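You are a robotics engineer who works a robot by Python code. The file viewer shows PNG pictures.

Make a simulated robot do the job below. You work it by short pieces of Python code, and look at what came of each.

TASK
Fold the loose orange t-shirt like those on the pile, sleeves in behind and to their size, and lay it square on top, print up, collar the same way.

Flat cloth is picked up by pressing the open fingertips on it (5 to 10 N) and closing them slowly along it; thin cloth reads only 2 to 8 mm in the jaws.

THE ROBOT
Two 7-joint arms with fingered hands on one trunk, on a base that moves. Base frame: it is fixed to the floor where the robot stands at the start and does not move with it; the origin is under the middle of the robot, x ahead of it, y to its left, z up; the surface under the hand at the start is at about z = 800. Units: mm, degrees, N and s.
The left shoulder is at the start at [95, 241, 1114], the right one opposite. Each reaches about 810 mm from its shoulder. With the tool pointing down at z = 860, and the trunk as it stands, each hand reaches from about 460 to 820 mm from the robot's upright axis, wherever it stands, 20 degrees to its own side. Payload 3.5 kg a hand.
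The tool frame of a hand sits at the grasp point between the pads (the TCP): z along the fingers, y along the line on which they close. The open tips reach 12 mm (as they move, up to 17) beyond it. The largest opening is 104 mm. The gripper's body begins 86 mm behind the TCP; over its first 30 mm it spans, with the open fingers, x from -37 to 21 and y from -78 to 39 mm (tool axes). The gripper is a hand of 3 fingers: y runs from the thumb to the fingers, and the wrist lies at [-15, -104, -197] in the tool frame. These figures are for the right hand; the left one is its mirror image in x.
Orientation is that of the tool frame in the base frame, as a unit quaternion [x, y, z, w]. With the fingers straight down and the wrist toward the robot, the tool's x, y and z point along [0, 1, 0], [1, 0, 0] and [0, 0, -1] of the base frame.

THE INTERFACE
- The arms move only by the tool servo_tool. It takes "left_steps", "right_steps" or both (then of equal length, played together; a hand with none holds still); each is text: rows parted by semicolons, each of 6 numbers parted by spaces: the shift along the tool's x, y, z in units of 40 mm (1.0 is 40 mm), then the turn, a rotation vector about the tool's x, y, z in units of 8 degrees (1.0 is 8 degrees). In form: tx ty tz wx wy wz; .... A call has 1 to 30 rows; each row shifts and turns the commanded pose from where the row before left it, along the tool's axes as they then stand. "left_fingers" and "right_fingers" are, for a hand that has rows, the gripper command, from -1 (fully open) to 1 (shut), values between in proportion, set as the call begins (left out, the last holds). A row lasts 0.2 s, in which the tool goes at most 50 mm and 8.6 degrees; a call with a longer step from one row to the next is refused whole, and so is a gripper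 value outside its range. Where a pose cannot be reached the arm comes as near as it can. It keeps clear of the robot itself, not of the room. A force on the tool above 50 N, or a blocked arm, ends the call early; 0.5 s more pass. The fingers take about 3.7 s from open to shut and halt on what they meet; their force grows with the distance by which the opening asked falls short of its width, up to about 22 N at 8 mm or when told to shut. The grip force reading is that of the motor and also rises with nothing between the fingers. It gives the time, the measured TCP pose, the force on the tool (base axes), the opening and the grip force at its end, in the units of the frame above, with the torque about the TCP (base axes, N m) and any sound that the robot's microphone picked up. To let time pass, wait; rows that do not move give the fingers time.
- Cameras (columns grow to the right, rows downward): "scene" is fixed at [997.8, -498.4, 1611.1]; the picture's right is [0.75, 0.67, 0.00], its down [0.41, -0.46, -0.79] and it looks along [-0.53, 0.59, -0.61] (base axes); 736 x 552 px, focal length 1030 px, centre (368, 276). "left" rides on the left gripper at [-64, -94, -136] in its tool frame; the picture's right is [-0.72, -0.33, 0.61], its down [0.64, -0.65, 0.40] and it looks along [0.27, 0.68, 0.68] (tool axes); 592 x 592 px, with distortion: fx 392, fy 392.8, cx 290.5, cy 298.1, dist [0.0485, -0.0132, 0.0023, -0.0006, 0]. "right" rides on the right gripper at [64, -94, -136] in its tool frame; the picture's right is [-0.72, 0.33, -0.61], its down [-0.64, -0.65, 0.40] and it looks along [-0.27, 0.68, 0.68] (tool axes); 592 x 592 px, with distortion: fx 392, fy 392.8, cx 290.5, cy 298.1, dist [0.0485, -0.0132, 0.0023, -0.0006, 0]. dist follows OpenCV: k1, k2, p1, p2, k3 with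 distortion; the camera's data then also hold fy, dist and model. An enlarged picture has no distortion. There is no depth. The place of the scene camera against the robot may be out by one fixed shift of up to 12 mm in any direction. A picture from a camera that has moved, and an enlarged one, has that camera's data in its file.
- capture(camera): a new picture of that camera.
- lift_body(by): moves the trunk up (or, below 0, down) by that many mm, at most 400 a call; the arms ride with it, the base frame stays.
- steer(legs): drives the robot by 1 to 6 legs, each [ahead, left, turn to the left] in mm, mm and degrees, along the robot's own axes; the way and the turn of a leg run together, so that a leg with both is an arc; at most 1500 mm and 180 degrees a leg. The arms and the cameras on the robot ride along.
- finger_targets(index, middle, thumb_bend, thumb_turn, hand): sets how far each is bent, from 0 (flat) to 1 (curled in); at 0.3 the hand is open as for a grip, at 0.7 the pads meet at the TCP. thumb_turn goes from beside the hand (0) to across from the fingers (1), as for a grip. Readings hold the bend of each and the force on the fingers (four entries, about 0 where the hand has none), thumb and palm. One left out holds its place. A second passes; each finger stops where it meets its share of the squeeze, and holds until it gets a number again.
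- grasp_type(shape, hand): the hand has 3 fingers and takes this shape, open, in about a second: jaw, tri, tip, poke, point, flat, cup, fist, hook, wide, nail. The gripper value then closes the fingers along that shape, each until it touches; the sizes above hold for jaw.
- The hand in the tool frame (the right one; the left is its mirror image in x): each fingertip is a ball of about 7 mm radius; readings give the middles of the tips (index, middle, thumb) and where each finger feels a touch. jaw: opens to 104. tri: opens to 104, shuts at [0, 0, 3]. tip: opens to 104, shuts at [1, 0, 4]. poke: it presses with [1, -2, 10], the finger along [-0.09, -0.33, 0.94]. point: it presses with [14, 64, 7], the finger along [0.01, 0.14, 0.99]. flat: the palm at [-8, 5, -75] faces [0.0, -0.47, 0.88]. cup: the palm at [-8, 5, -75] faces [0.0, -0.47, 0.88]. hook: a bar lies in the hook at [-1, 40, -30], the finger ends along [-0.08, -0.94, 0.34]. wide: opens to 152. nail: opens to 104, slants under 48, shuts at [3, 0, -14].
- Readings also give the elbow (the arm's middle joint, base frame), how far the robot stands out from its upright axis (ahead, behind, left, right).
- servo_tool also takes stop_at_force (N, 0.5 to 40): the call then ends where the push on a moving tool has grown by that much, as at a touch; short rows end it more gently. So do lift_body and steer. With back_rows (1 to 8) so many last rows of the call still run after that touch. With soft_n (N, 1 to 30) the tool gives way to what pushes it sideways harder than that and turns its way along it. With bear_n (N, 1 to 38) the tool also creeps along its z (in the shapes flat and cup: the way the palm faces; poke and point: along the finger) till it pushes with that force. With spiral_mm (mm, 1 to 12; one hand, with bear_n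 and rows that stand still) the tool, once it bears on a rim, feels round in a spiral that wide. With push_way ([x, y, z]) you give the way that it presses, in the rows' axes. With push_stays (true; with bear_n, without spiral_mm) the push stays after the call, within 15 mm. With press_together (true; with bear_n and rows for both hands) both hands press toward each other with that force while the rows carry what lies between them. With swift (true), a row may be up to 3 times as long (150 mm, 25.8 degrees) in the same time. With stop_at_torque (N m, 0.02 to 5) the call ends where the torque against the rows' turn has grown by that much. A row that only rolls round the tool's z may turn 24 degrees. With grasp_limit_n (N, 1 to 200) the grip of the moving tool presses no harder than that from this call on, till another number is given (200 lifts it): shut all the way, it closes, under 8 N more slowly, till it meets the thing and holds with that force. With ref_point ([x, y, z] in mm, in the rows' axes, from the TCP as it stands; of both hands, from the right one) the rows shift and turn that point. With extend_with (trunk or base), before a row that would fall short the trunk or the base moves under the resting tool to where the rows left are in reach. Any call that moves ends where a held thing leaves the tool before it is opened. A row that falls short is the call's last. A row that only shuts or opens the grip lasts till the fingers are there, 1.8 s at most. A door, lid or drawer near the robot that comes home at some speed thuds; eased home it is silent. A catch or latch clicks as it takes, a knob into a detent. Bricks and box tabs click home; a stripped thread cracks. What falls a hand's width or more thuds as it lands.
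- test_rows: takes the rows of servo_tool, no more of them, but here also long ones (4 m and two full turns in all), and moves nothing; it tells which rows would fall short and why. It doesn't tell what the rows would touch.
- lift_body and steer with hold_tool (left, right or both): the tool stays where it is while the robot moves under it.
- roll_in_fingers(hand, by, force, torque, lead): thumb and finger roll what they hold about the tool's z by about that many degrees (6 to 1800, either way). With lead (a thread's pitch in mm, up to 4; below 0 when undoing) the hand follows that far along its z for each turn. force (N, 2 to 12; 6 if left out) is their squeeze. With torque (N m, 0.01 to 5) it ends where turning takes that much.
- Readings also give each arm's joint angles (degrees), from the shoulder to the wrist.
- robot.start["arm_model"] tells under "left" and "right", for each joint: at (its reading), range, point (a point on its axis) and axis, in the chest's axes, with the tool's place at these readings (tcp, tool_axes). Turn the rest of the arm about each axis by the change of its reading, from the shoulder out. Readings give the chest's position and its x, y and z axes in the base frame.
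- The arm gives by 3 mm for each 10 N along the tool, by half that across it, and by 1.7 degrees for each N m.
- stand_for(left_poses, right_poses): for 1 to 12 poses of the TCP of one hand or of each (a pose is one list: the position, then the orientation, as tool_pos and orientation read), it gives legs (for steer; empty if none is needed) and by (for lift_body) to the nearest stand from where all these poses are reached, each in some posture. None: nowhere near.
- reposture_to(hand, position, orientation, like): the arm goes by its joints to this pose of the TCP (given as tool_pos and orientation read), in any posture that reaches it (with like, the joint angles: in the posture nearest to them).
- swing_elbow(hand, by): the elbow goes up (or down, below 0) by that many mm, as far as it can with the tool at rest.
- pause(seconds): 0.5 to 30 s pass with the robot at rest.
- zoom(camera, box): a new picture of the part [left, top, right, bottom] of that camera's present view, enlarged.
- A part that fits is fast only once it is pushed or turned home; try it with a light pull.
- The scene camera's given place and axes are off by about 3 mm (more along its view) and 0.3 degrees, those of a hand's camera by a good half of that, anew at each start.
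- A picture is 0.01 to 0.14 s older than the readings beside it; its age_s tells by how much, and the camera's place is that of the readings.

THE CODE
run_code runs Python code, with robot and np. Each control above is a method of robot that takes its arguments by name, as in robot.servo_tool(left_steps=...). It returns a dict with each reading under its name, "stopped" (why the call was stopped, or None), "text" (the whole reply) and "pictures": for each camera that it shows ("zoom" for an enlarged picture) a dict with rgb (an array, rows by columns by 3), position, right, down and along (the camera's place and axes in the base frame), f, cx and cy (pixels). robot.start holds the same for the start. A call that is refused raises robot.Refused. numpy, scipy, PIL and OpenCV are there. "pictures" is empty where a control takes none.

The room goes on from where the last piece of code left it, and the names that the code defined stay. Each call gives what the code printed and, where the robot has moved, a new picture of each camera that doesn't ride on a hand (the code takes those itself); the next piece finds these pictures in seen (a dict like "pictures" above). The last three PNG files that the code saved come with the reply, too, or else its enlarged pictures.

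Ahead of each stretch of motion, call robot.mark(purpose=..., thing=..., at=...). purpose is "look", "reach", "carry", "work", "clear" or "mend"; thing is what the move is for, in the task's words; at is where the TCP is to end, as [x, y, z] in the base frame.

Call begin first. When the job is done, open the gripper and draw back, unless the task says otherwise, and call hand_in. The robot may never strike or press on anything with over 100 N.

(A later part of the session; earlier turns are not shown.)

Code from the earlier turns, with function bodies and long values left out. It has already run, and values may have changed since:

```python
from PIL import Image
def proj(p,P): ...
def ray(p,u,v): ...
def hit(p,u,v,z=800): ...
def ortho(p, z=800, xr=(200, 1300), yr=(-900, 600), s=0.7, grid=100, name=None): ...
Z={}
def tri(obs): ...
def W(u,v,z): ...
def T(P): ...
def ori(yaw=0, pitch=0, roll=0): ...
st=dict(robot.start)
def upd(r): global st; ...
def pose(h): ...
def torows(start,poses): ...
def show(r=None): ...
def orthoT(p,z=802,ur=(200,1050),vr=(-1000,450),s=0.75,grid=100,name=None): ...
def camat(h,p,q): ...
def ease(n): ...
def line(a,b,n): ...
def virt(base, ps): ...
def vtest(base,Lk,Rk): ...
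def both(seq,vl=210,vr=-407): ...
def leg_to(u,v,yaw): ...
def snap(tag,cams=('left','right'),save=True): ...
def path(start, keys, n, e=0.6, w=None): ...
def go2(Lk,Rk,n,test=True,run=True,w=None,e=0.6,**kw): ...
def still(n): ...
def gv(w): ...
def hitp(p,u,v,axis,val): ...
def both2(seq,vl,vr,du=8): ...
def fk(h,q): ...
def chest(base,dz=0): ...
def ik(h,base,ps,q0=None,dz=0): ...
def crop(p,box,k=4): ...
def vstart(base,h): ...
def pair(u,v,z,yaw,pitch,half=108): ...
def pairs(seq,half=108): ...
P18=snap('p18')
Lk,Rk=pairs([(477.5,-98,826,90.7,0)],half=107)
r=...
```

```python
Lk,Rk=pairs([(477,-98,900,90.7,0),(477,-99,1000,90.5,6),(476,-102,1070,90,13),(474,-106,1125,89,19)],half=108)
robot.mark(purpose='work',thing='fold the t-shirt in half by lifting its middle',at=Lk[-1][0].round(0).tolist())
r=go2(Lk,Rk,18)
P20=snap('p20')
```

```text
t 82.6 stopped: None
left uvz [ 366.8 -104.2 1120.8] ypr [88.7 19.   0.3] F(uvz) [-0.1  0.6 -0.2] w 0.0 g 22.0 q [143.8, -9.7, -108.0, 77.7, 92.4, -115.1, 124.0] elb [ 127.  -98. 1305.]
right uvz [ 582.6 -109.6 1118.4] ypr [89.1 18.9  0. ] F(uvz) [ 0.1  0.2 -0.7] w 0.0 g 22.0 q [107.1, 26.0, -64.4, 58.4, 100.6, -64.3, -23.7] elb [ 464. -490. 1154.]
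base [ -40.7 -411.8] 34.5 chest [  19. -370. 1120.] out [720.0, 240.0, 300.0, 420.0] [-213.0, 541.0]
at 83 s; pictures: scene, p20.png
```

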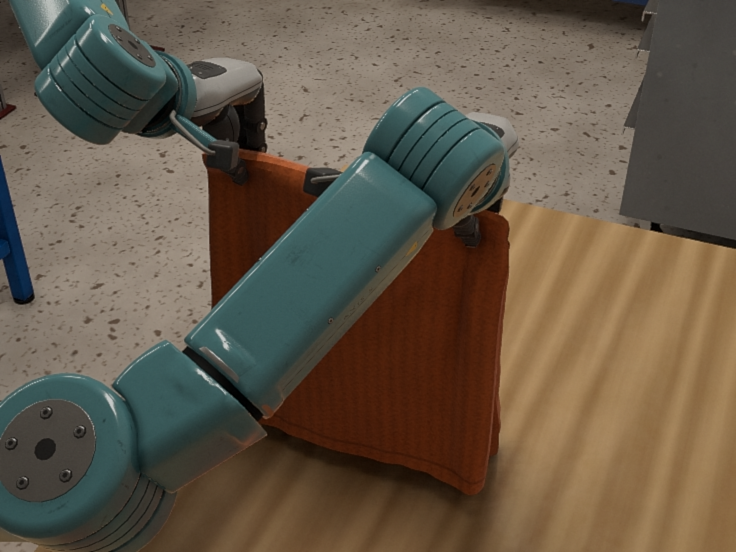

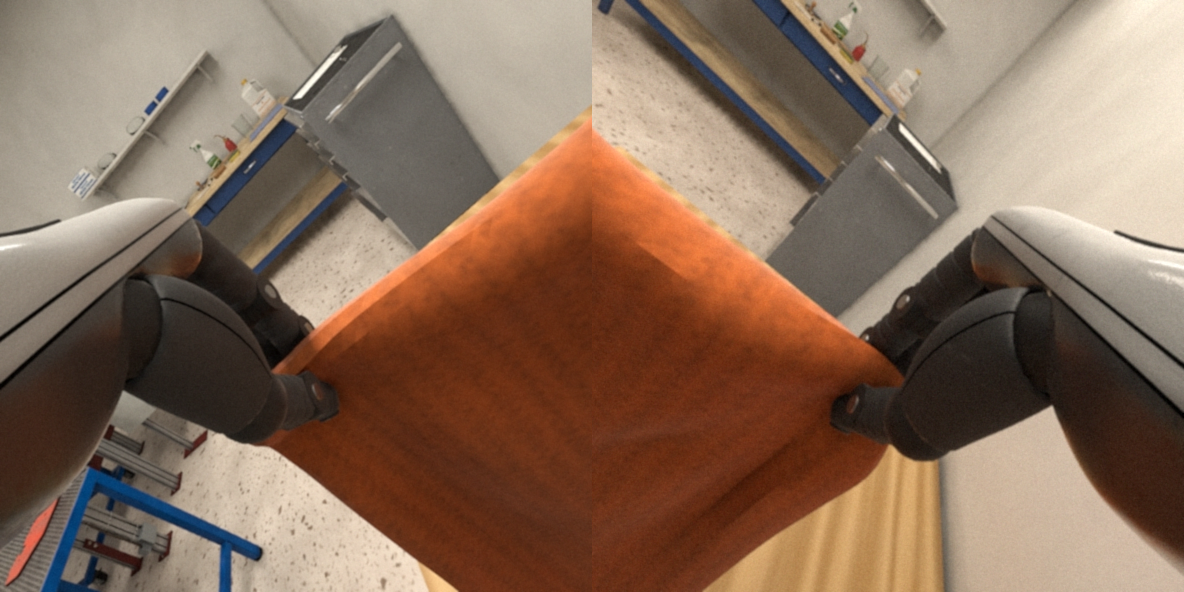

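```python
Z['s20']=robot.zoom(camera='scene',box=[250,320,560,552])['pictures']['zoom']
S20=robot.capture(camera='scene')['pictures']['scene']
for u in (605,615,625): print('hem far corner',hitp(S20,479,493,0,u).round(0))
for v in (-130,-115,-100): print('hem pts',[hitp(S20,*uv,1,v).round(0) for uv in [(479,493),(400,463),(290,432)]])
Lk,Rk=pairs([(478,-108,1145,80,20),(490,-100,1180,60,20),(490,-60,1205,35,20)])
r=go2(Lk,Rk,14,run=False)
```

```text
hem far corner [605. -76. 747.]
hem far corner [ 615. -119.  798.]
hem far corner [ 625. -163.  850.]
hem pts [array([ 617., -130.,  811.]), array([ 533., -130.,  819.]), array([ 408., -130.,  815.])]
hem pts [array([ 614., -115.,  793.]), array([ 527., -115.,  802.]), array([ 400., -115.,  798.])]
hem pts [array([ 611., -100.,  775.]), array([ 522., -100.,  784.]), array([ 392., -100.,  780.])]
every row is in reach
left fingertips at the last pose, as now bent (base frame): [[401.0, 171.0, 1202.0], [386.0, 182.0, 1203.0], [385.0, 161.0, 1197.0]]
right fingertips at the last pose, as now bent (base frame): [[566.0, 51.0, 1202.0], [580.0, 44.0, 1202.0], [561.0, 34.0, 1197.0]]
at 85 s; pictures: scene, 166_zoom.png
```

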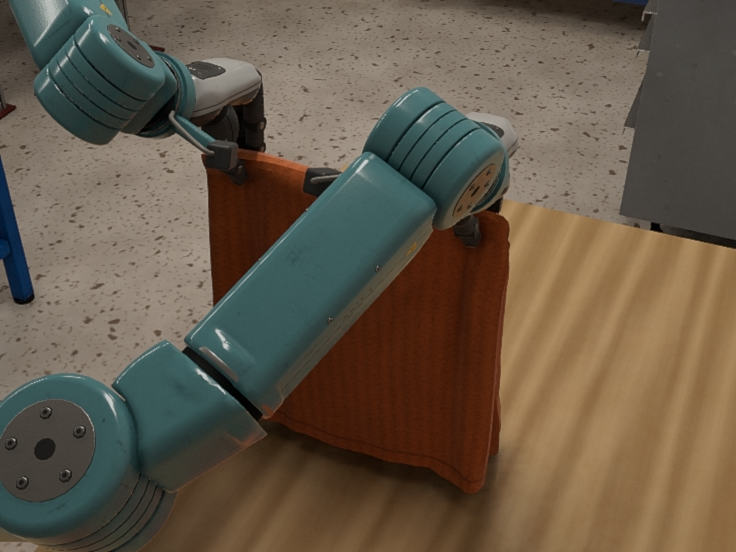

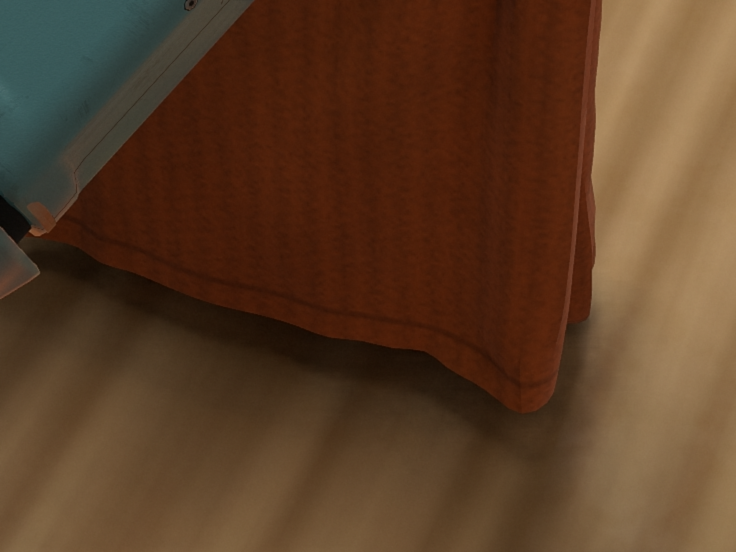

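```python
Lk,Rk=pairs([(477,-108,1150,82,20),(488,-100,1185,61,20),(490,-70,1205,35,20)])
robot.mark(purpose='carry',thing='the folded t-shirt',at=Lk[-1][0].round(0).tolist())
r=go2(Lk,Rk,16)
P21=snap('p21')
S21=robot.capture(camera='scene')['pictures']['scene']
```

```text
t 88.7 stopped: None
left uvz [ 427.1   18.3 1205.1] ypr [35.3 20.1 -0.3] F(uvz) [-1.3  0.5  0.6] w 0.0 g 21.8 q [141.2, 23.7, -99.5, 86.7, 73.7, -73.5, 67.7] elb [  32.   45. 1295.]
right uvz [ 552.6 -158.  1205.6] ypr [34.7 20.3 -0.1] F(uvz) [ 0.3  0.5 -0.5] w 0.0 g 21.6 q [128.5, 29.3, -81.4, 88.6, 63.7, -82.3, 58.7] elb [ 443. -521. 1244.]
base [ -40.7 -411.8] 34.5 chest [  19. -370. 1120.] out [670.0, 240.0, 400.0, 430.0] [-213.0, 541.0]
at 89 s; pictures: scene, p21.png
```

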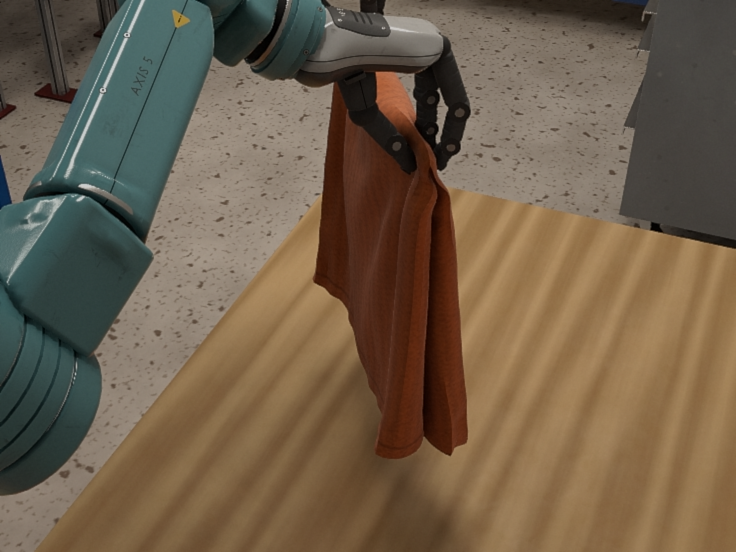

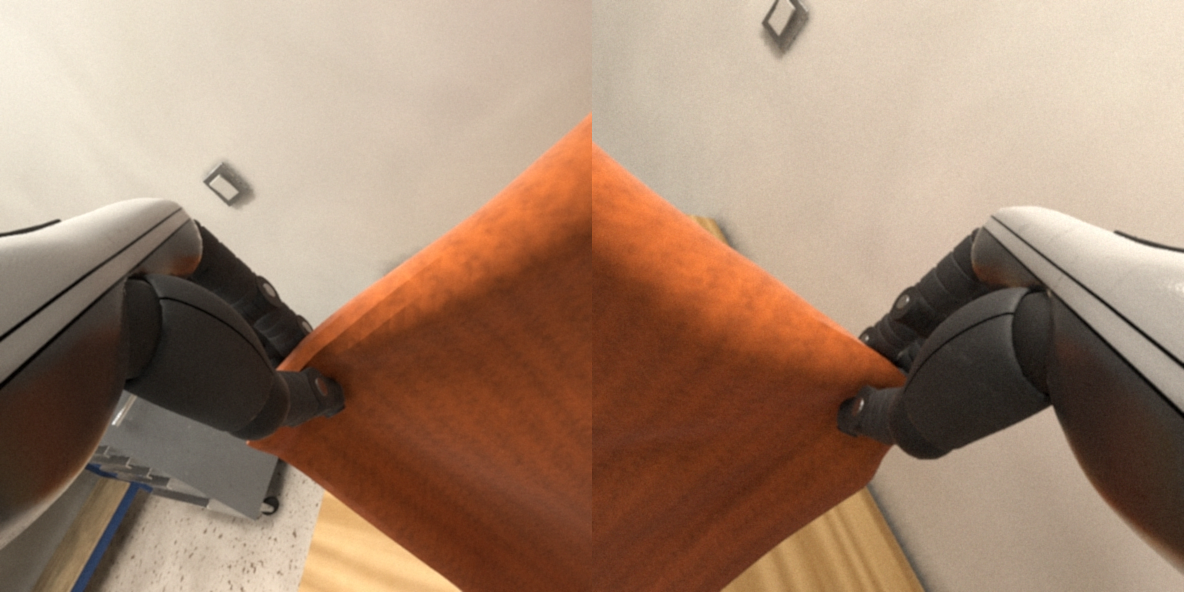

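```python
a=np.radians(35);fw=np.array([np.cos(a),np.sin(a),0]);lf=np.array([-np.sin(a),np.cos(a),0]);c0=(T(pose('left')[0])+T(pose('right')[0]))/2
def rel(p,uv,lat):
    d=T(ray(p,*uv));o=T(p['position'])-c0;X=o+d*(lat-o@lf)/(d@lf);return np.array([X@fw,X@lf,X[2]]).round(0)
for n,uv in dict(hemA=(377,453),hemB=(397,458),hemC=(421,447),colA=(425,438),colB=(449,456),colC=(467,443)).items():
    print(n,[rel(S21,uv,l) for l in (-120,-140,-150)])
print('left hem',[rel(S21,(314,279),l) for l in (120,140,150)])
print('mid hem',[rel(S21,(352,325),l) for l in (30,60)],[rel(S21,(370,385),l) for l in (-40,-70)])
z=robot.zoom(camera='scene',box=[240,120,600,480])
```

```text
hemA [array([ -35., -120., -314.]), array([ -39., -140., -292.]), array([ -42., -150., -280.])]
hemB [array([ -15., -120., -326.]), array([ -20., -140., -303.]), array([ -23., -150., -291.])]
hemC [array([   8., -120., -316.]), array([   2., -140., -294.]), array([  -1., -150., -282.])]
colA [array([  12., -120., -305.]), array([   5., -140., -283.]), array([   2., -150., -271.])]
colB [array([  37., -120., -335.]), array([  30., -140., -312.]), array([  26., -150., -301.])]
colC [array([  54., -120., -321.]), array([  46., -140., -299.]), array([  42., -150., -287.])]
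left hem [array([ -49.,  120., -287.]), array([ -46.,  140., -303.]), array([ -45.,  150., -310.])]
mid hem [array([ -26.,   30., -283.]), array([ -20.,   60., -309.])] [array([ -23.,  -40., -303.]), array([ -30.,  -70., -274.])]
at 90 s; pictures: 176_zoom.png
```

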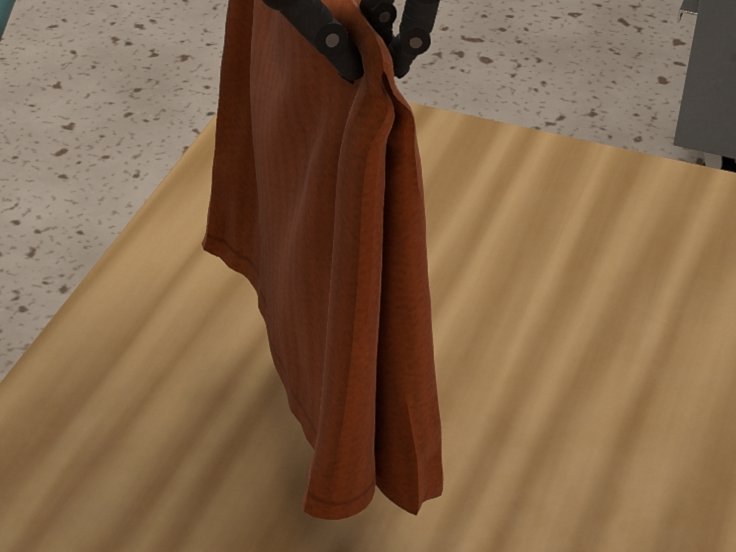

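```python
VP=-664
def lay(u0=810,p0=30,p1=42):
    return [(u0-40,VP,1195,0,p0-4),(u0,VP,1160,0,p0),(u0-22,VP,1135,0,p0),(740,VP,1124,0,p0),(690,VP,1111,0,p0),(640,VP,1088,0,p0+2),(590,VP,1052,0,p0+4),(545,VP,1005,0,p0+6),(505,VP,952,0,p1-2),(472,VP,907,0,p1),(450,VP,878,0,p1)]
for ub,u0,p0,p1 in [(-10,810,30,35),(-30,810,32,40),(-45,805,35,42),(-60,790,35,45)]:
    base=(ub,VP,0);Lk,Rk=pairs(lay(u0,p0,p1))
    t=robot.test_rows(left_steps=torows(pose('left'),virt(base,Lk)),right_steps=torows(pose('right'),virt(base,Rk)))['text']
    print(base,u0,p0,p1,[l[:230] for l in t.split('\n') if 'fingertips' not in l])
```

```text
(-10, -664, 0) 810 30 35 ['every row is in reach']
(-30, -664, 0) 810 32 40 ['left hand would fall short: row 2 (row 2: the arm is stretched; short by 10.0 mm and 1.0 degrees; another posture of the arm reaches the last pose; with extend_with the robot looks for a place from which the rows are in reach)', 'right hand would fall short: row 2 (row 2: the arm is stretched; short by 16.0 mm and 1.0 degrees; another posture of the arm reaches the last pose; with extend_with the robot looks for a place from which the rows are in reach)']
(-45, -664, 0) 805 35 42 ['left hand would fall short: row 2 (row 2: the arm is stretched; short by 17.0 mm and 1.0 degrees; another posture of the arm reaches the last pose; with extend_with the robot looks for a place from which the rows are in reach)', 'right hand would fall short: row 2 (row 2: the arm is stretched; short by 18.0 mm and 1.0 degrees; another posture of the arm reaches the last pose; with extend_with the robot looks for a place from which the rows are in reach)']
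(-60, -664, 0) 790 35 45 ['left hand would fall short: row 2 (row 2: the arm is stretched; short by 17.0 mm and 1.0 degrees; another posture of the arm reaches the last pose; with extend_with the robot looks for a place from which the rows are in reach)', 'right hand would fall short: row 2 (row 2: the arm is stretched; short by 18.0 mm and 1.0 degrees; another posture of the arm reaches the last pose; with extend_with the robot looks for a place from which the rows are in reach)']
at 90 s; pictures: scene
```

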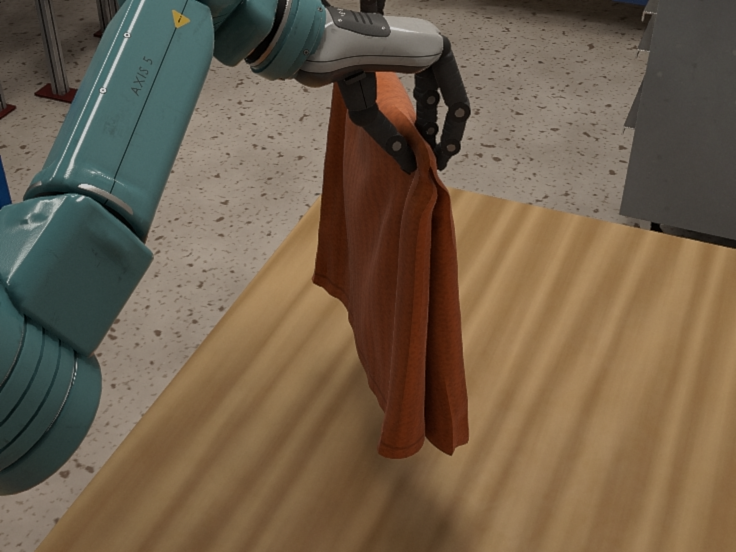

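```python
lg=leg_to(-18,VP,0);print(lg)
robot.mark(purpose='carry',thing='the folded t-shirt, to the pile',at=W(612,VP+108,1205).round(0).tolist())
r=robot.steer(legs=[lg]);show(r)
P22=snap('p22')
a=orthoT(P22['left'],z=842,ur=(380,1000),vr=(-900,-300),s=0.95,grid=50);b=orthoT(P22['right'],z=842,ur=(380,1000),vr=(-1050,-450),s=0.95,grid=50)
Image.fromarray(np.hstack([a,b])).save('o22.png')
```

```text
[-53.9, -251.4, -34.5]
t 92.2 stopped: None
left uvz [ 608.7 -570.2 1205.3] ypr [ 1.1 20.1 -0.1] F(uvz) [-0.5  0.5  0.6] w 0.0 g 21.9 q [141.3, 23.6, -99.6, 86.7, 73.7, -73.6, 67.6] elb [ 297. -326. 1295.]
right uvz [ 613.4 -786.9 1205.4] ypr [ 0.6 20.2  0. ] F(uvz) [-0.1  0.4 -0.4] w 0.0 g 21.8 q [128.5, 29.4, -81.4, 88.7, 63.7, -82.3, 58.8] elb [  319. -1025.  1244.]
base [ -16.  -660.5] 0.3 chest [  53. -663. 1120.] out [670.0, 240.0, 400.0, 430.0] [-214.0, 540.0]
at 92 s; pictures: scene, p22.png, o22.png
```

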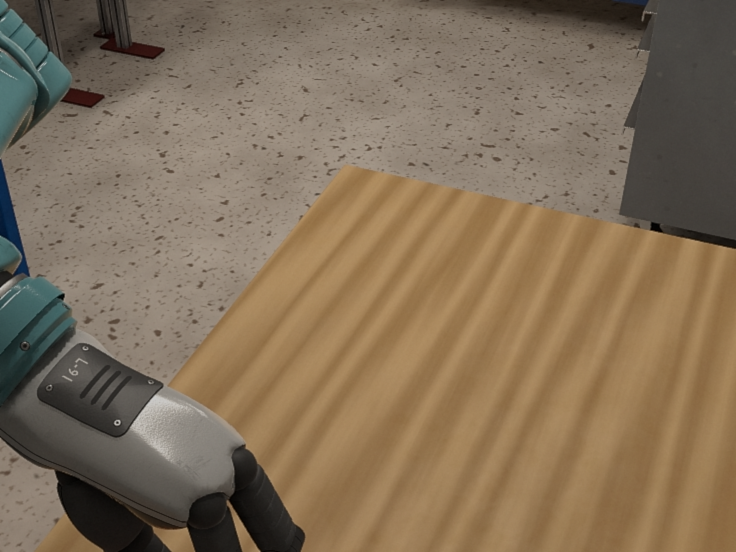

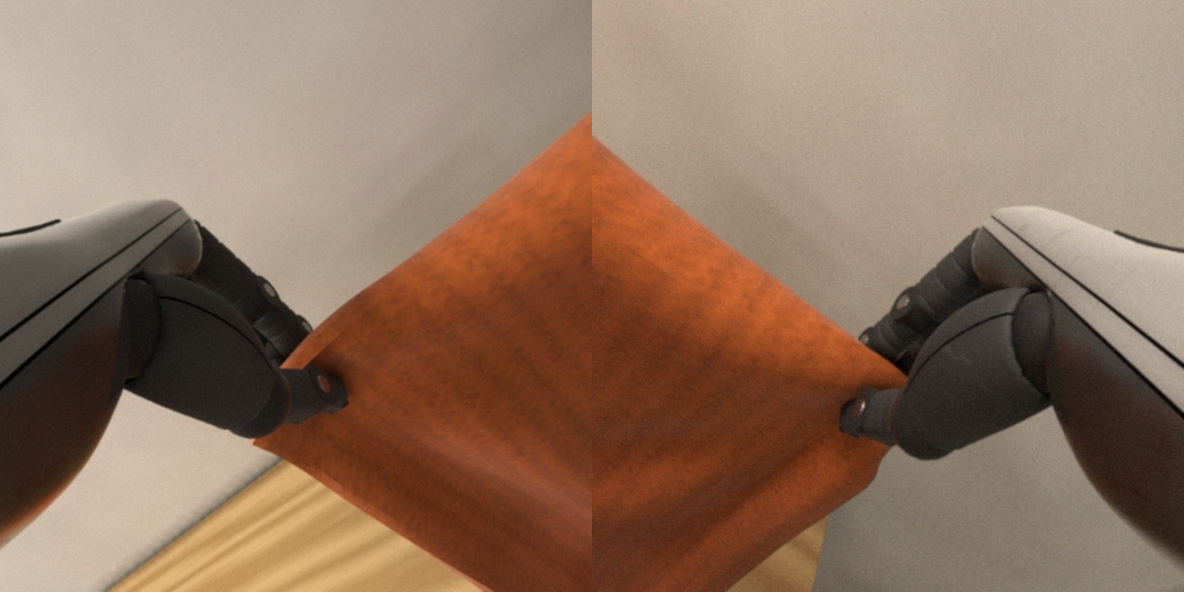

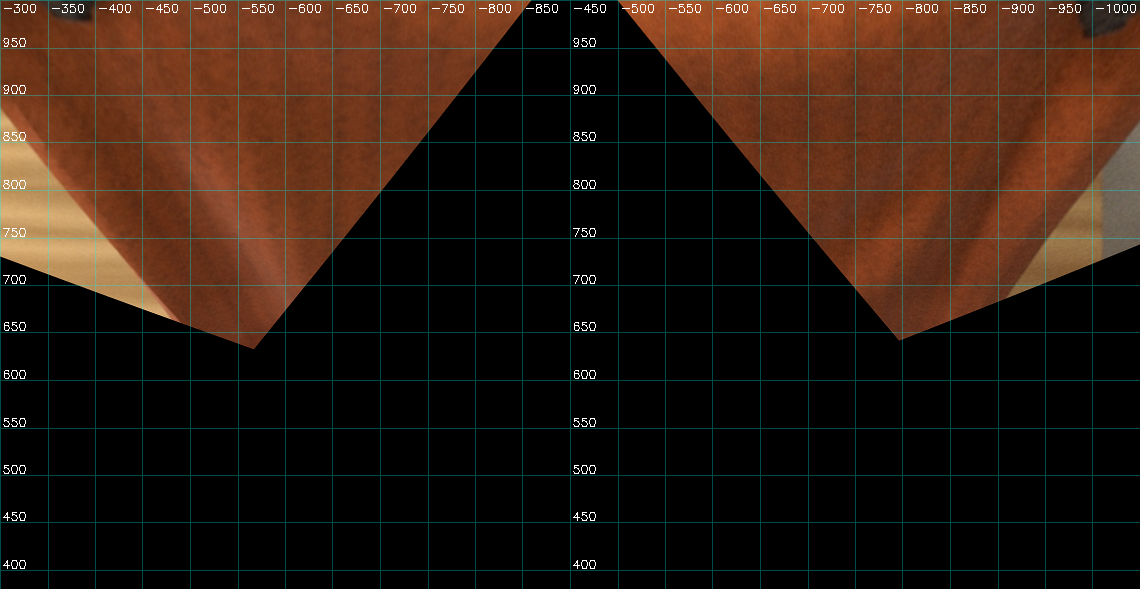

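```python
A=[(750,VP,1200,0,28),(803,VP,1165,0,32)]
B=[(786,VP,1137,0,32),(740,VP,1125,0,32),(690,VP,1111,0,32),(640,VP,1086,0,33),(590,VP,1048,0,34),(545,VP,1000,0,35),(505,VP,950,0,36)]
Lk,Rk=pairs(A+B+[(472,VP,907,0,38),(450,VP,880,0,38)])
t=robot.test_rows(left_steps=torows(pose('left'),Lk),right_steps=torows(pose('right'),Rk))['text'];print(t[:300])
if 'short' not in t:
    robot.mark(purpose='carry',thing='the folded t-shirt, onto the pile',at=W(450,VP+108,880).round(0).tolist())
    r=go2(*pairs(A),9)
    P23=snap('p23')
    r=go2(*pairs(B),14,e=0.4)
    P24=snap('p24')
```

```text
every row is in reach
left fingertips at the last pose, as now bent (base frame): [[619.0, -376.0, 879.0], [610.0, -360.0, 878.0], [603.0, -379.0, 868.0]]
right fingertips at the last pose, as now bent (base frame): [[684.0, -569.0, 878.0], [692.0, -587.0, 878.0], [674.0, -585.0, 868.0]]
t 96.7 stopped: None
left uvz [ 802.2 -555.5 1165.2] ypr [-0.  32.1  0.1] F(uvz) [-0.6  0.8  1.1] w 0.0 g 22.4 q [121.3, 3.0, -100.2, 31.9, 66.7, -43.3, 43.8] elb [ 358. -433. 1212.]
right uvz [ 802.7 -771.7 1164.6] ypr [ 0.3 31.9 -0.3] F(uvz) [ 0.3  0.5 -0.1] w 0.0 g 21.6 q [116.5, 4.2, -82.7, 33.2, 51.9, -47.9, 40.1] elb [ 364. -896. 1196.]
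base [ -16.1 -660.9] 0.2 chest [  53. -663. 1120.] out [850.0, 240.0, 300.0, 300.0] [-214.0, 540.0]
t 100.7 stopped: None
left uvz [ 505.4 -556.4  950.3] ypr [-0.1 35.7  0.1] F(uvz) [-0.3  1.   1.8] w 0.0 g 22.5 q [115.6, 30.4, -119.9, 136.0, 13.3, -95.2, 117.2] elb [ 340. -290. 1168.]
right uvz [ 505.7 -771.1  950.4] ypr [-0.1 35.9  0. ] F(uvz) [0.8 0.6 0.6] w 0.0 g 22.3 q [99.4, 36.6, -103.9, 136.4, 6.1, -98.0, 102.1] elb [  331. -1059.  1099.]
base [ -16.1 -660.9] 0.2 chest [  52. -663. 1121.] out [550.0, 240.0, 440.0, 460.0] [-214.0, 540.0]
at 101 s; pictures: scene, p23.png, p24.png
```

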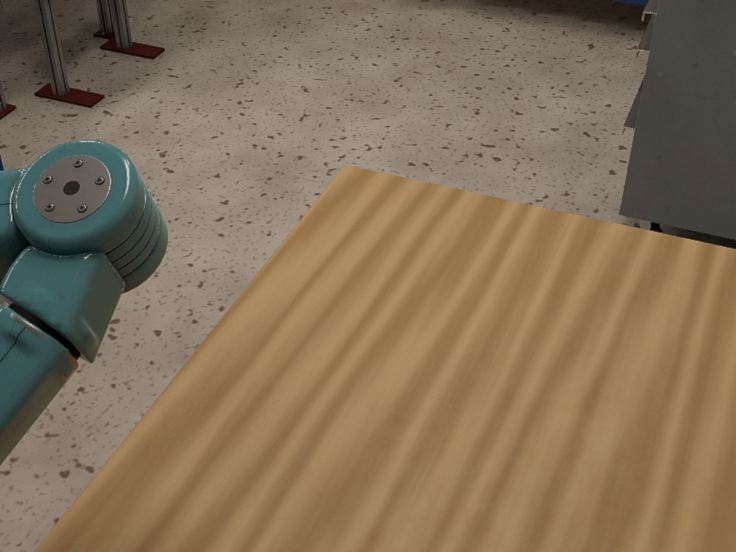

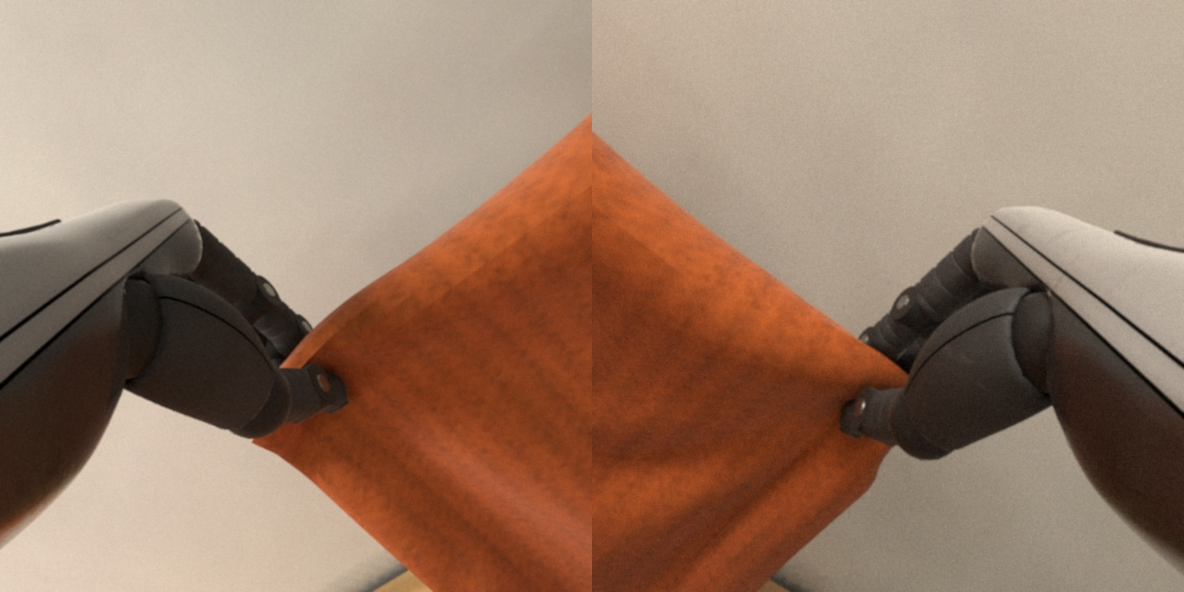

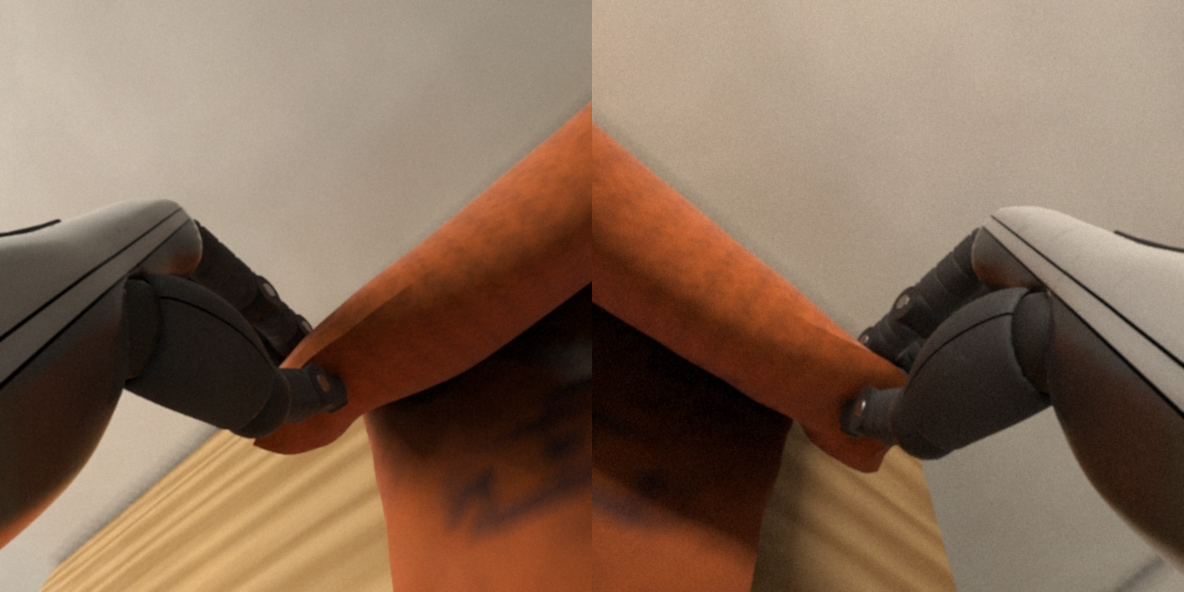

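```python
for z in (840,847):
    print(z,'pile left',[T(hit(P24['left'],*uv,z)).round(0) for uv in [(364,416),(378,480),(389,540),(394,590)]])
    print(z,'pile right',[T(hit(P24['right'],*uv,z)).round(0) for uv in [(200,422),(182,480),(168,530),(160,590)]])
print('corner L',[hitp(P24['left'],254,443,0,u).round(0) for u in (475,485,495)],'corner R',[hitp(P24['right'],289,466,0,u).round(0) for u in (485,495,505)])
z=robot.zoom(camera='left',box=[230,300,520,590]);z=robot.zoom(camera='right',box=[60,300,350,590])
```

```text
840 pile left [array([ 647., -510.,  840.]), array([ 571., -513.,  840.]), array([ 526., -514.,  840.]), array([ 500., -512.,  840.])]
840 pile right [array([ 626., -802.,  840.]), array([ 562., -798.,  840.]), array([ 525., -797.,  840.]), array([ 495., -800.,  840.])]
847 pile left [array([ 635., -515.,  847.]), array([ 562., -518.,  847.]), array([ 519., -519.,  847.]), array([ 494., -517.,  847.])]
847 pile right [array([ 615., -798.,  847.]), array([ 553., -794.,  847.]), array([ 517., -793.,  847.]), array([ 488., -796.,  847.])]
corner L [array([ 475., -535.,  953.]), array([ 485., -528.,  949.]), array([ 495., -521.,  945.])] corner R [array([ 485., -794.,  931.]), array([ 495., -801.,  926.]), array([ 505., -807.,  921.])]
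at 101 s; pictures: 196_zoom.png, 197_zoom.png
```

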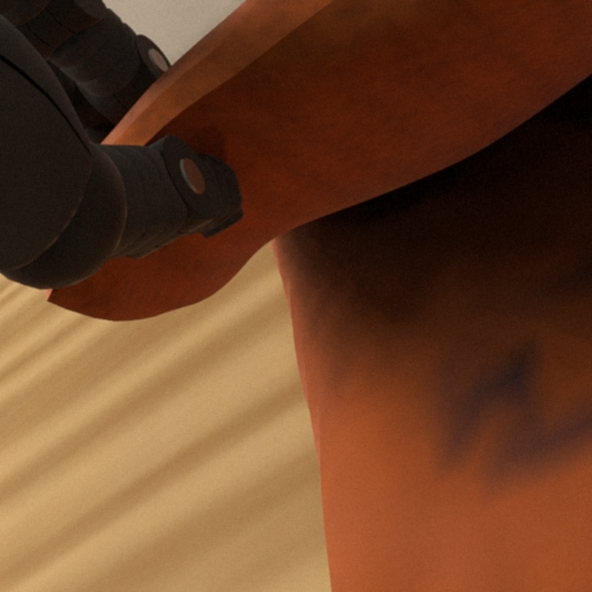

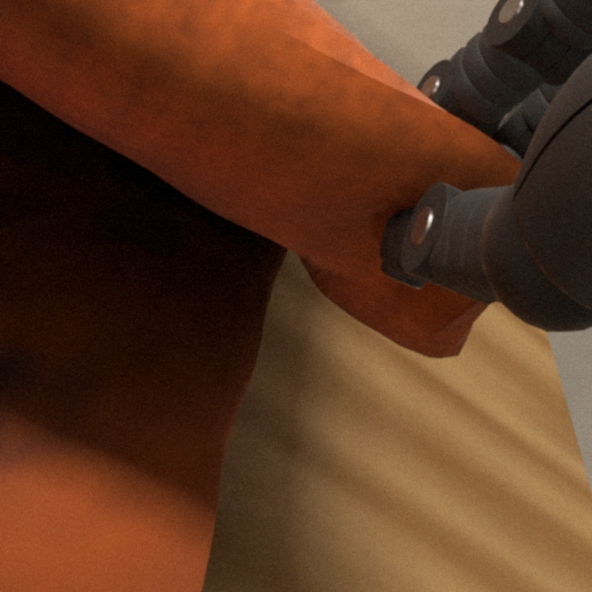

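```python
print('conveyor line',[T(hit(P24['left'],*uv,848)).round(0) for uv in [(490,524),(588,480)]])
Lk,Rk=pairs([(476,-659,912,0,38),(455,-657.5,888,0,39),(447,-657,880,0,39)])
robot.mark(purpose='carry',thing='the folded t-shirt, onto the pile',at=Lk[-1][0].round(0).tolist())
r=go2(Lk,Rk,7)
P25=snap('p25')
```

```text
conveyor line [array([ 497., -572.,  848.]), array([ 493., -616.,  848.])]
t 102.8 stopped: None
left uvz [ 447.9 -550.   881.5] ypr [-0.2 39.3  0.1] F(uvz) [1.5 1.4 4.7] w 0.0 g 22.2 q [97.8, 28.1, -126.4, 140.1, -8.8, -111.1, 118.7] elb [ 346. -300. 1080.]
right uvz [ 447.7 -764.6  881.4] ypr [-0.3 39.3  0.2] F(uvz) [3.  0.4 3.7] w 0.0 g 22.5 q [88.5, 30.4, -117.0, 139.2, -13.8, -111.0, 108.9] elb [  336. -1034.  1041.]
base [ -16.  -660.9] 0.2 chest [  52. -663. 1121.] out [490.0, 240.0, 430.0, 440.0] [-214.0, 540.0]
at 103 s; pictures: scene, p25.png
```

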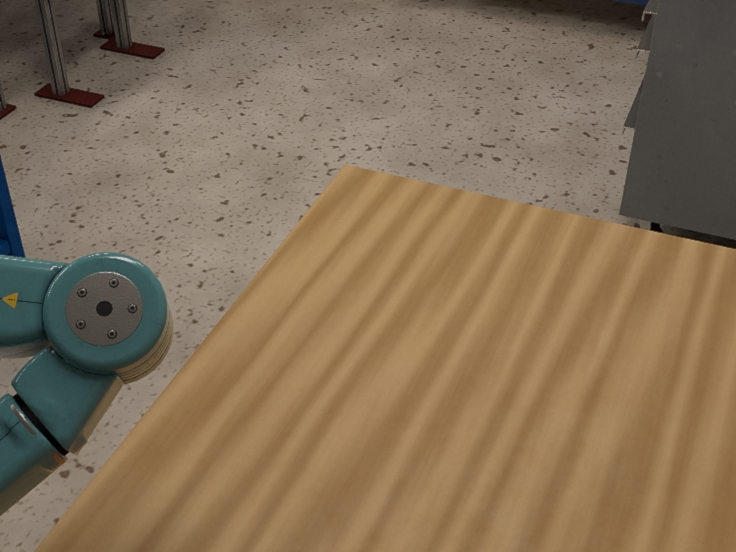

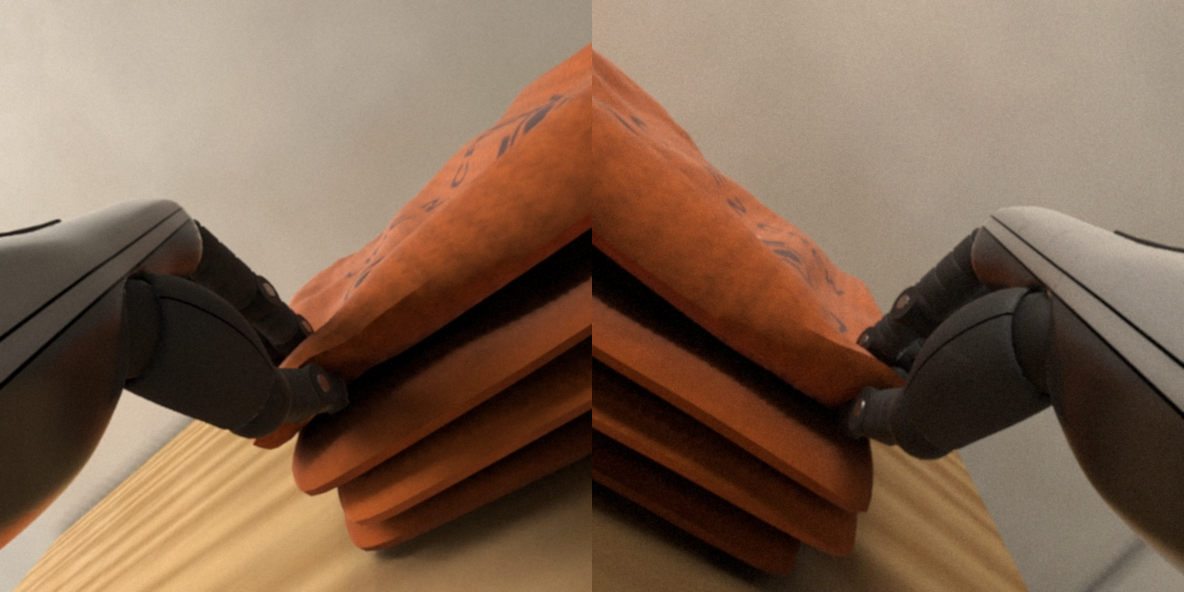

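```python
print([ (h,T(P25[h]['position']).round(0)) for h in P25])
for z in (830,838,846):
    print(z,'edge',[T(hit(P25['left'],*uv,z)).round(0) for uv in [(300,488),(450,408),(590,322)]],[T(hit(P25['right'],*uv,z)).round(0) for uv in [(0,352),(140,440),(275,510)]])
print('bottom shirt',T(hit(P25['left'],365,550,804)).round(0),T(hit(P25['left'],590,452,804)).round(0),T(hit(P25['right'],190,574,804)).round(0))
print('corner L',[hitp(P25['left'],254,443,1,v).round(0) for v in (-525,-520,-515)])
z=robot.zoom(camera='left',box=[230,270,520,560]);z=robot.zoom(camera='right',box=[60,270,350,560])
```

```text
[('left', array([ 289., -614.,  926.])), ('right', array([ 289., -700.,  927.]))]
830 edge [array([ 469., -495.,  830.]), array([ 451., -587.,  830.]), array([ 446., -649.,  830.])] [array([ 435., -677.,  830.]), array([ 436., -736.,  830.]), array([ 448., -811.,  830.])]
838 edge [array([ 454., -505.,  838.]), array([ 437., -589.,  838.]), array([ 433., -646.,  838.])] [array([ 423., -679.,  838.]), array([ 424., -733.,  838.]), array([ 435., -802.,  838.])]
846 edge [array([ 439., -515.,  846.]), array([ 424., -592.,  846.]), array([ 420., -643.,  846.])] [array([ 411., -681.,  846.]), array([ 412., -730.,  846.]), array([ 422., -793.,  846.])]
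bottom shirt [ 440. -516.  804.] [ 425. -617.  804.] [ 422. -785.  804.]
corner L [array([ 423., -525.,  881.]), array([ 430., -520.,  878.]), array([ 438., -515.,  876.])]
at 103 s; pictures: 203_zoom.png, 204_zoom.png
```

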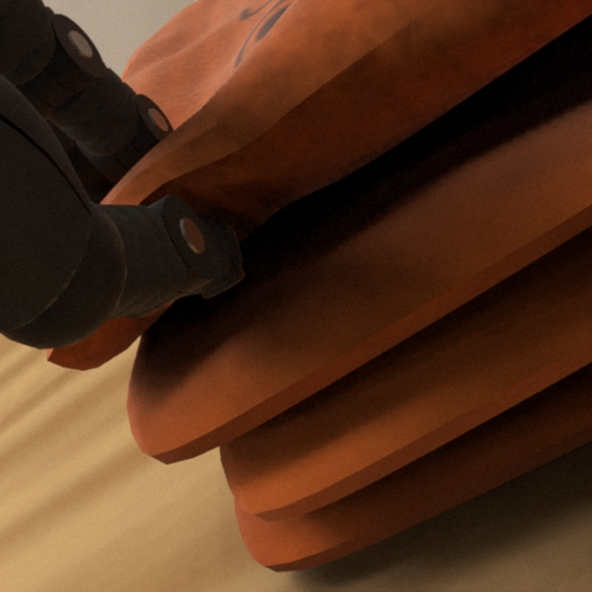

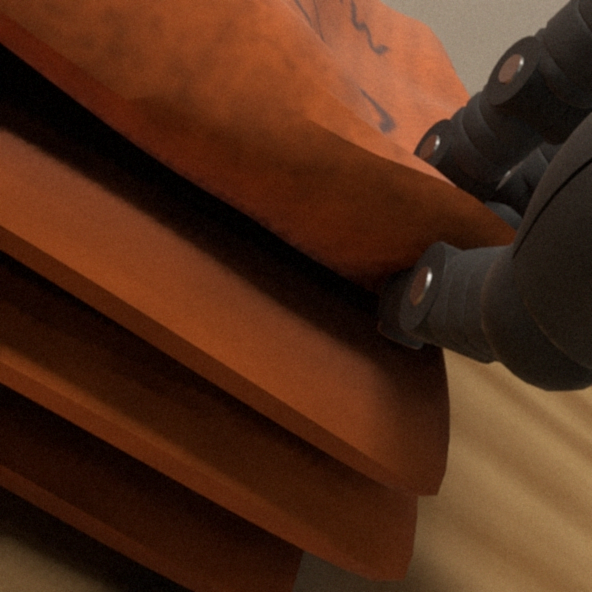

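```python
robot.mark(purpose='clear',thing='the folded t-shirt on the pile',at=W(443,-549,902).round(0).tolist())
Lk,Rk=pairs([(445,-657,892,0,38),(442,-657,903,0,35)])
r=go2(Lk,Rk,9,left_fingers=gv(64),right_fingers=gv(64),e=0.0)
P26=snap('p26')
```

```text
t 105.4 stopped: None
left uvz [ 442.8 -548.8  900.1] ypr [ 0.2 35.1  0.1] F(uvz) [-0.6  1.1  1.7] w 63.2 g 0.0 q [97.9, 31.7, -118.1, 143.9, -1.8, -109.7, 113.1] elb [ 339. -284. 1083.]
right uvz [ 441.9 -765.   900.7] ypr [-0.2 34.8  0.1] F(uvz) [0.4 0.8 0.5] w 64.3 g 0.0 q [90.7, 32.1, -110.7, 143.2, -4.4, -110.7, 106.0] elb [  336. -1040.  1053.]
base [ -16.1 -660.9] 0.2 chest [  53. -662. 1120.] out [510.0, 240.0, 450.0, 450.0] [-214.0, 540.0]
at 105 s; pictures: scene, p26.png
```

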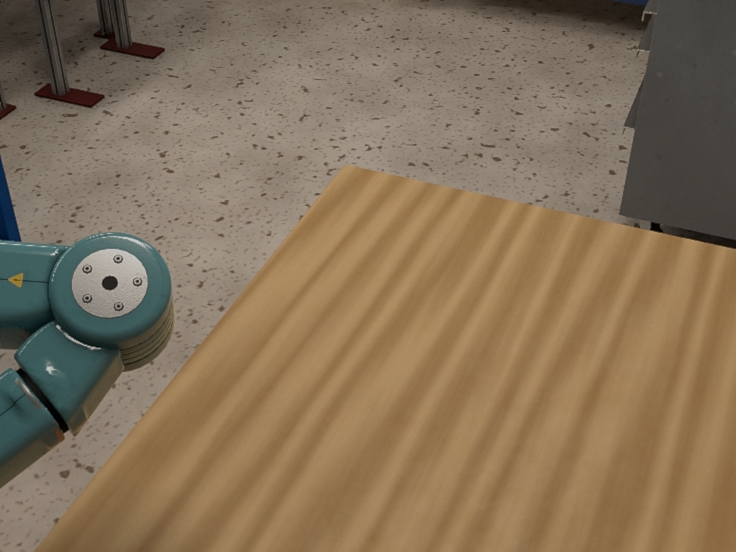

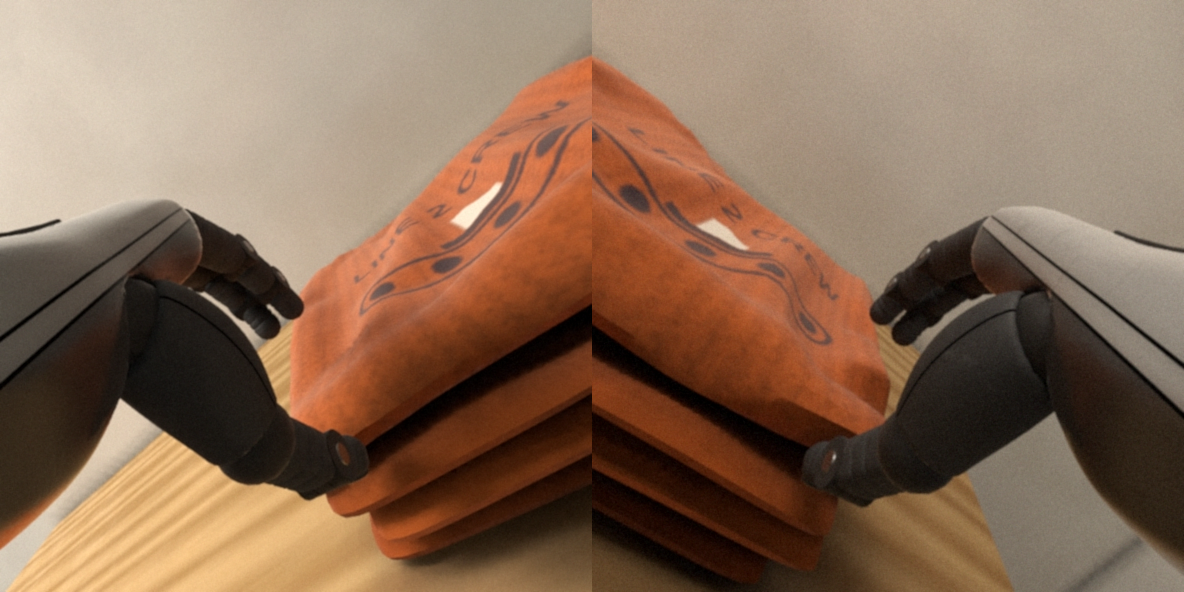

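```python
Lk=[(W(436,-547,910),ori(0,27)),(W(428,-525,960),ori(0,14)),(W(425,-460,1080),ori(-8,0))]
Rk=[(W(436,-767,910),ori(0,27)),(W(428,-789,960),ori(0,14)),(W(425,-854,1080),ori(8,0))]
robot.mark(purpose='clear',thing='the folded t-shirt on the pile',at=Lk[-1][0].round(0).tolist())
r=go2(Lk,Rk,14,w=[1.3,1,1.6],left_fingers=-1,right_fingers=-1)
P27=snap('p27')
a=orthoT(P27['left'],z=878,ur=(350,850),vr=(-900,-420),s=1.3,grid=50);b=orthoT(P27['right'],z=878,ur=(350,850),vr=(-900,-420),s=1.3,grid=50)
Image.fromarray(np.hstack([a,b])).save('o27.png')
```

```text
left hand would fall short: row 2, 4, 5, 6, 7, 8, 9, 10, 11, 12, 13, 14 (row 2: joint 4 at its end (1 is at the shoulder); short by 3.0 mm and 1.0 degrees; another posture of the arm reaches the last pose; with extend_with the robot looks for a place from which the rows are in reach)
right hand would fall short: row 5, 6, 7, 8, 9, 10, 11, 12, 13, 14 (row 5: joint 4 at its end (1 is at the shoulder); short by 6.0 mm and 2.0 degrees; another posture of the arm reaches the last pose; with extend_with the robot looks for a place from which the rows are in reach)
left fingertips at the last pose, as now bent (base frame): [[593.0, -287.0, 1077.0], [590.0, -271.0, 1078.0], [514.0, -298.0, 1078.0]]
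right fingertips at the last pose, as now bent (base frame): [[718.0, -638.0, 1077.0], [726.0, -653.0, 1077.0], [651.0, -680.0, 1078.0]]
at 105 s; pictures: scene, p27.png, o27.png
```

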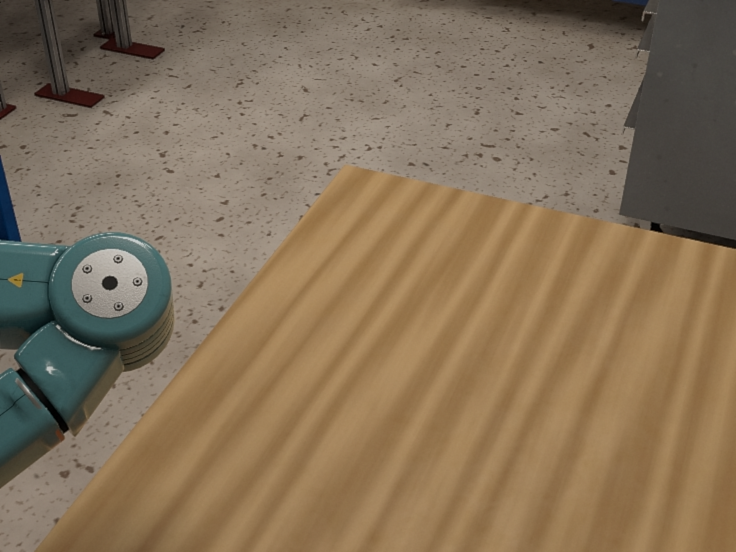

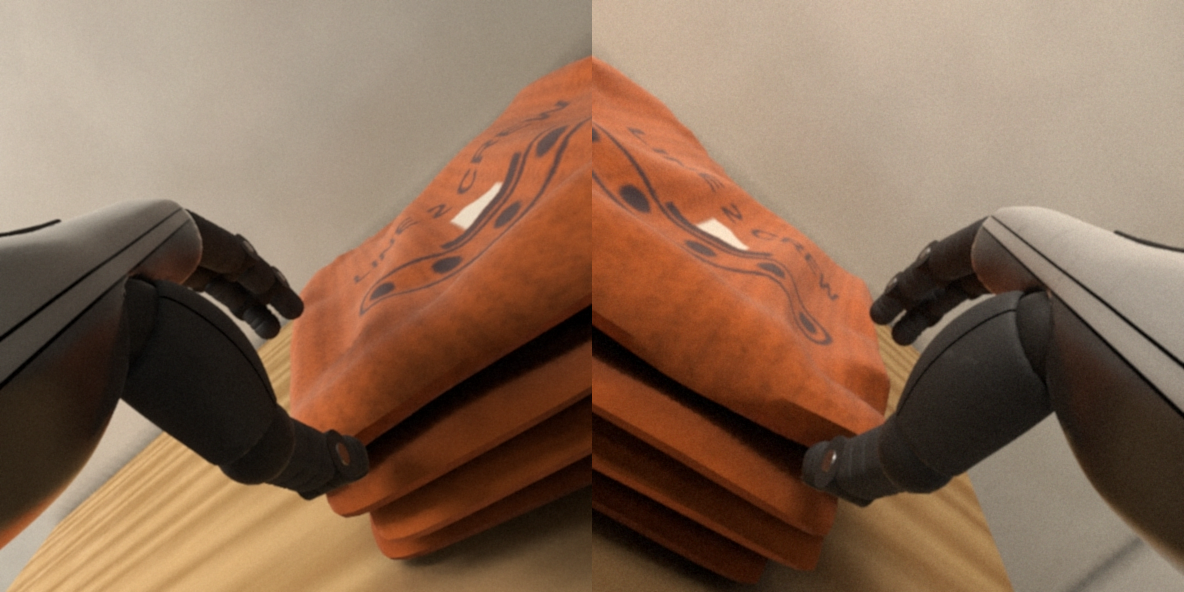

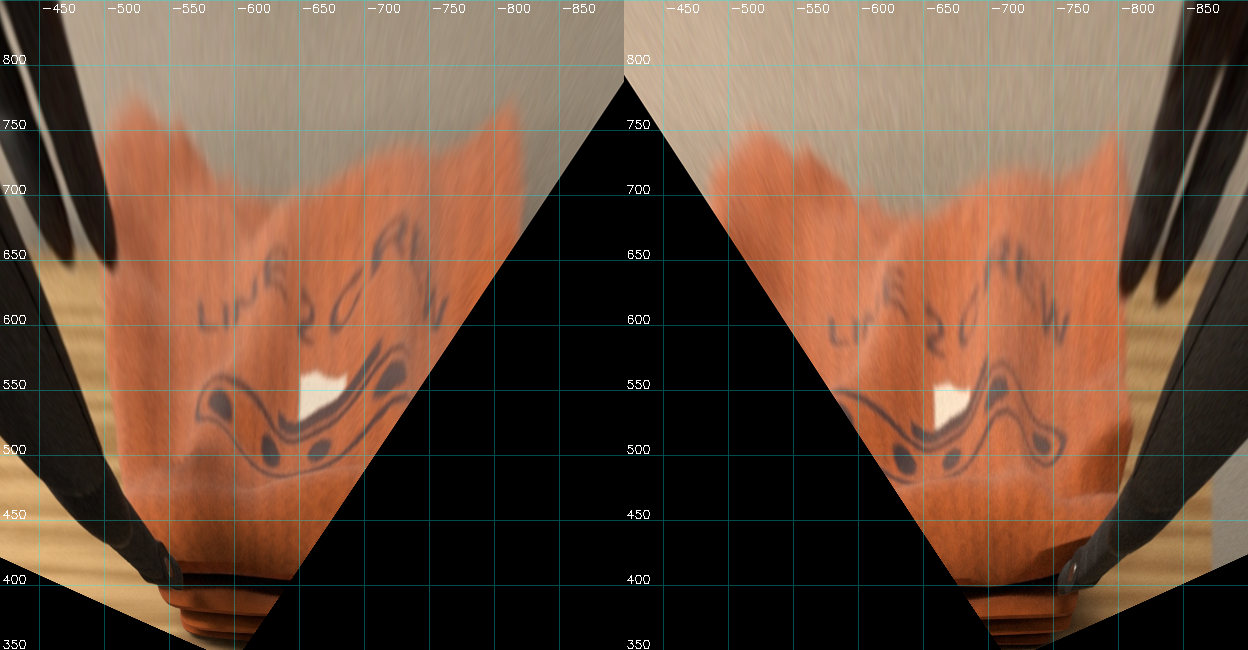

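```python
Lk=[(W(437,-549,906),ori(0,26)),(W(440,-540,950),ori(0,10)),(W(470,-480,1090),ori(-10,0))]
Rk=[(W(437,-765,906),ori(0,26)),(W(440,-774,950),ori(0,10)),(W(470,-834,1090),ori(10,0))]
robot.mark(purpose='clear',thing='the folded t-shirt on the pile',at=Lk[-1][0].round(0).tolist())
r=go2(Lk,Rk,14,w=[1.3,1,1.6],left_fingers=-1,right_fingers=-1)
if r:
    P27=snap('p27')
    a=orthoT(P27['left'],z=878,ur=(350,850),vr=(-900,-420),s=1.3,grid=50);b=orthoT(P27['right'],z=878,ur=(350,850),vr=(-900,-420),s=1.3,grid=50)
    Image.fromarray(np.hstack([a,b])).save('o27.png')
```

```text
left hand would fall short: row 3, 5 (row 3: joint 4 at its end (1 is at the shoulder); short by 3.0 mm and 2.0 degrees; another posture of the arm reaches the last pose; with extend_with the robot looks for a place from which the rows are in reach)
left fingertips at the last pose, as now bent (base frame): [[642.0, -293.0, 1087.0], [640.0, -276.0, 1088.0], [563.0, -300.0, 1088.0]]
right fingertips at the last pose, as now bent (base frame): [[753.0, -602.0, 1087.0], [761.0, -617.0, 1087.0], [687.0, -647.0, 1088.0]]
at 105 s; pictures: scene
```

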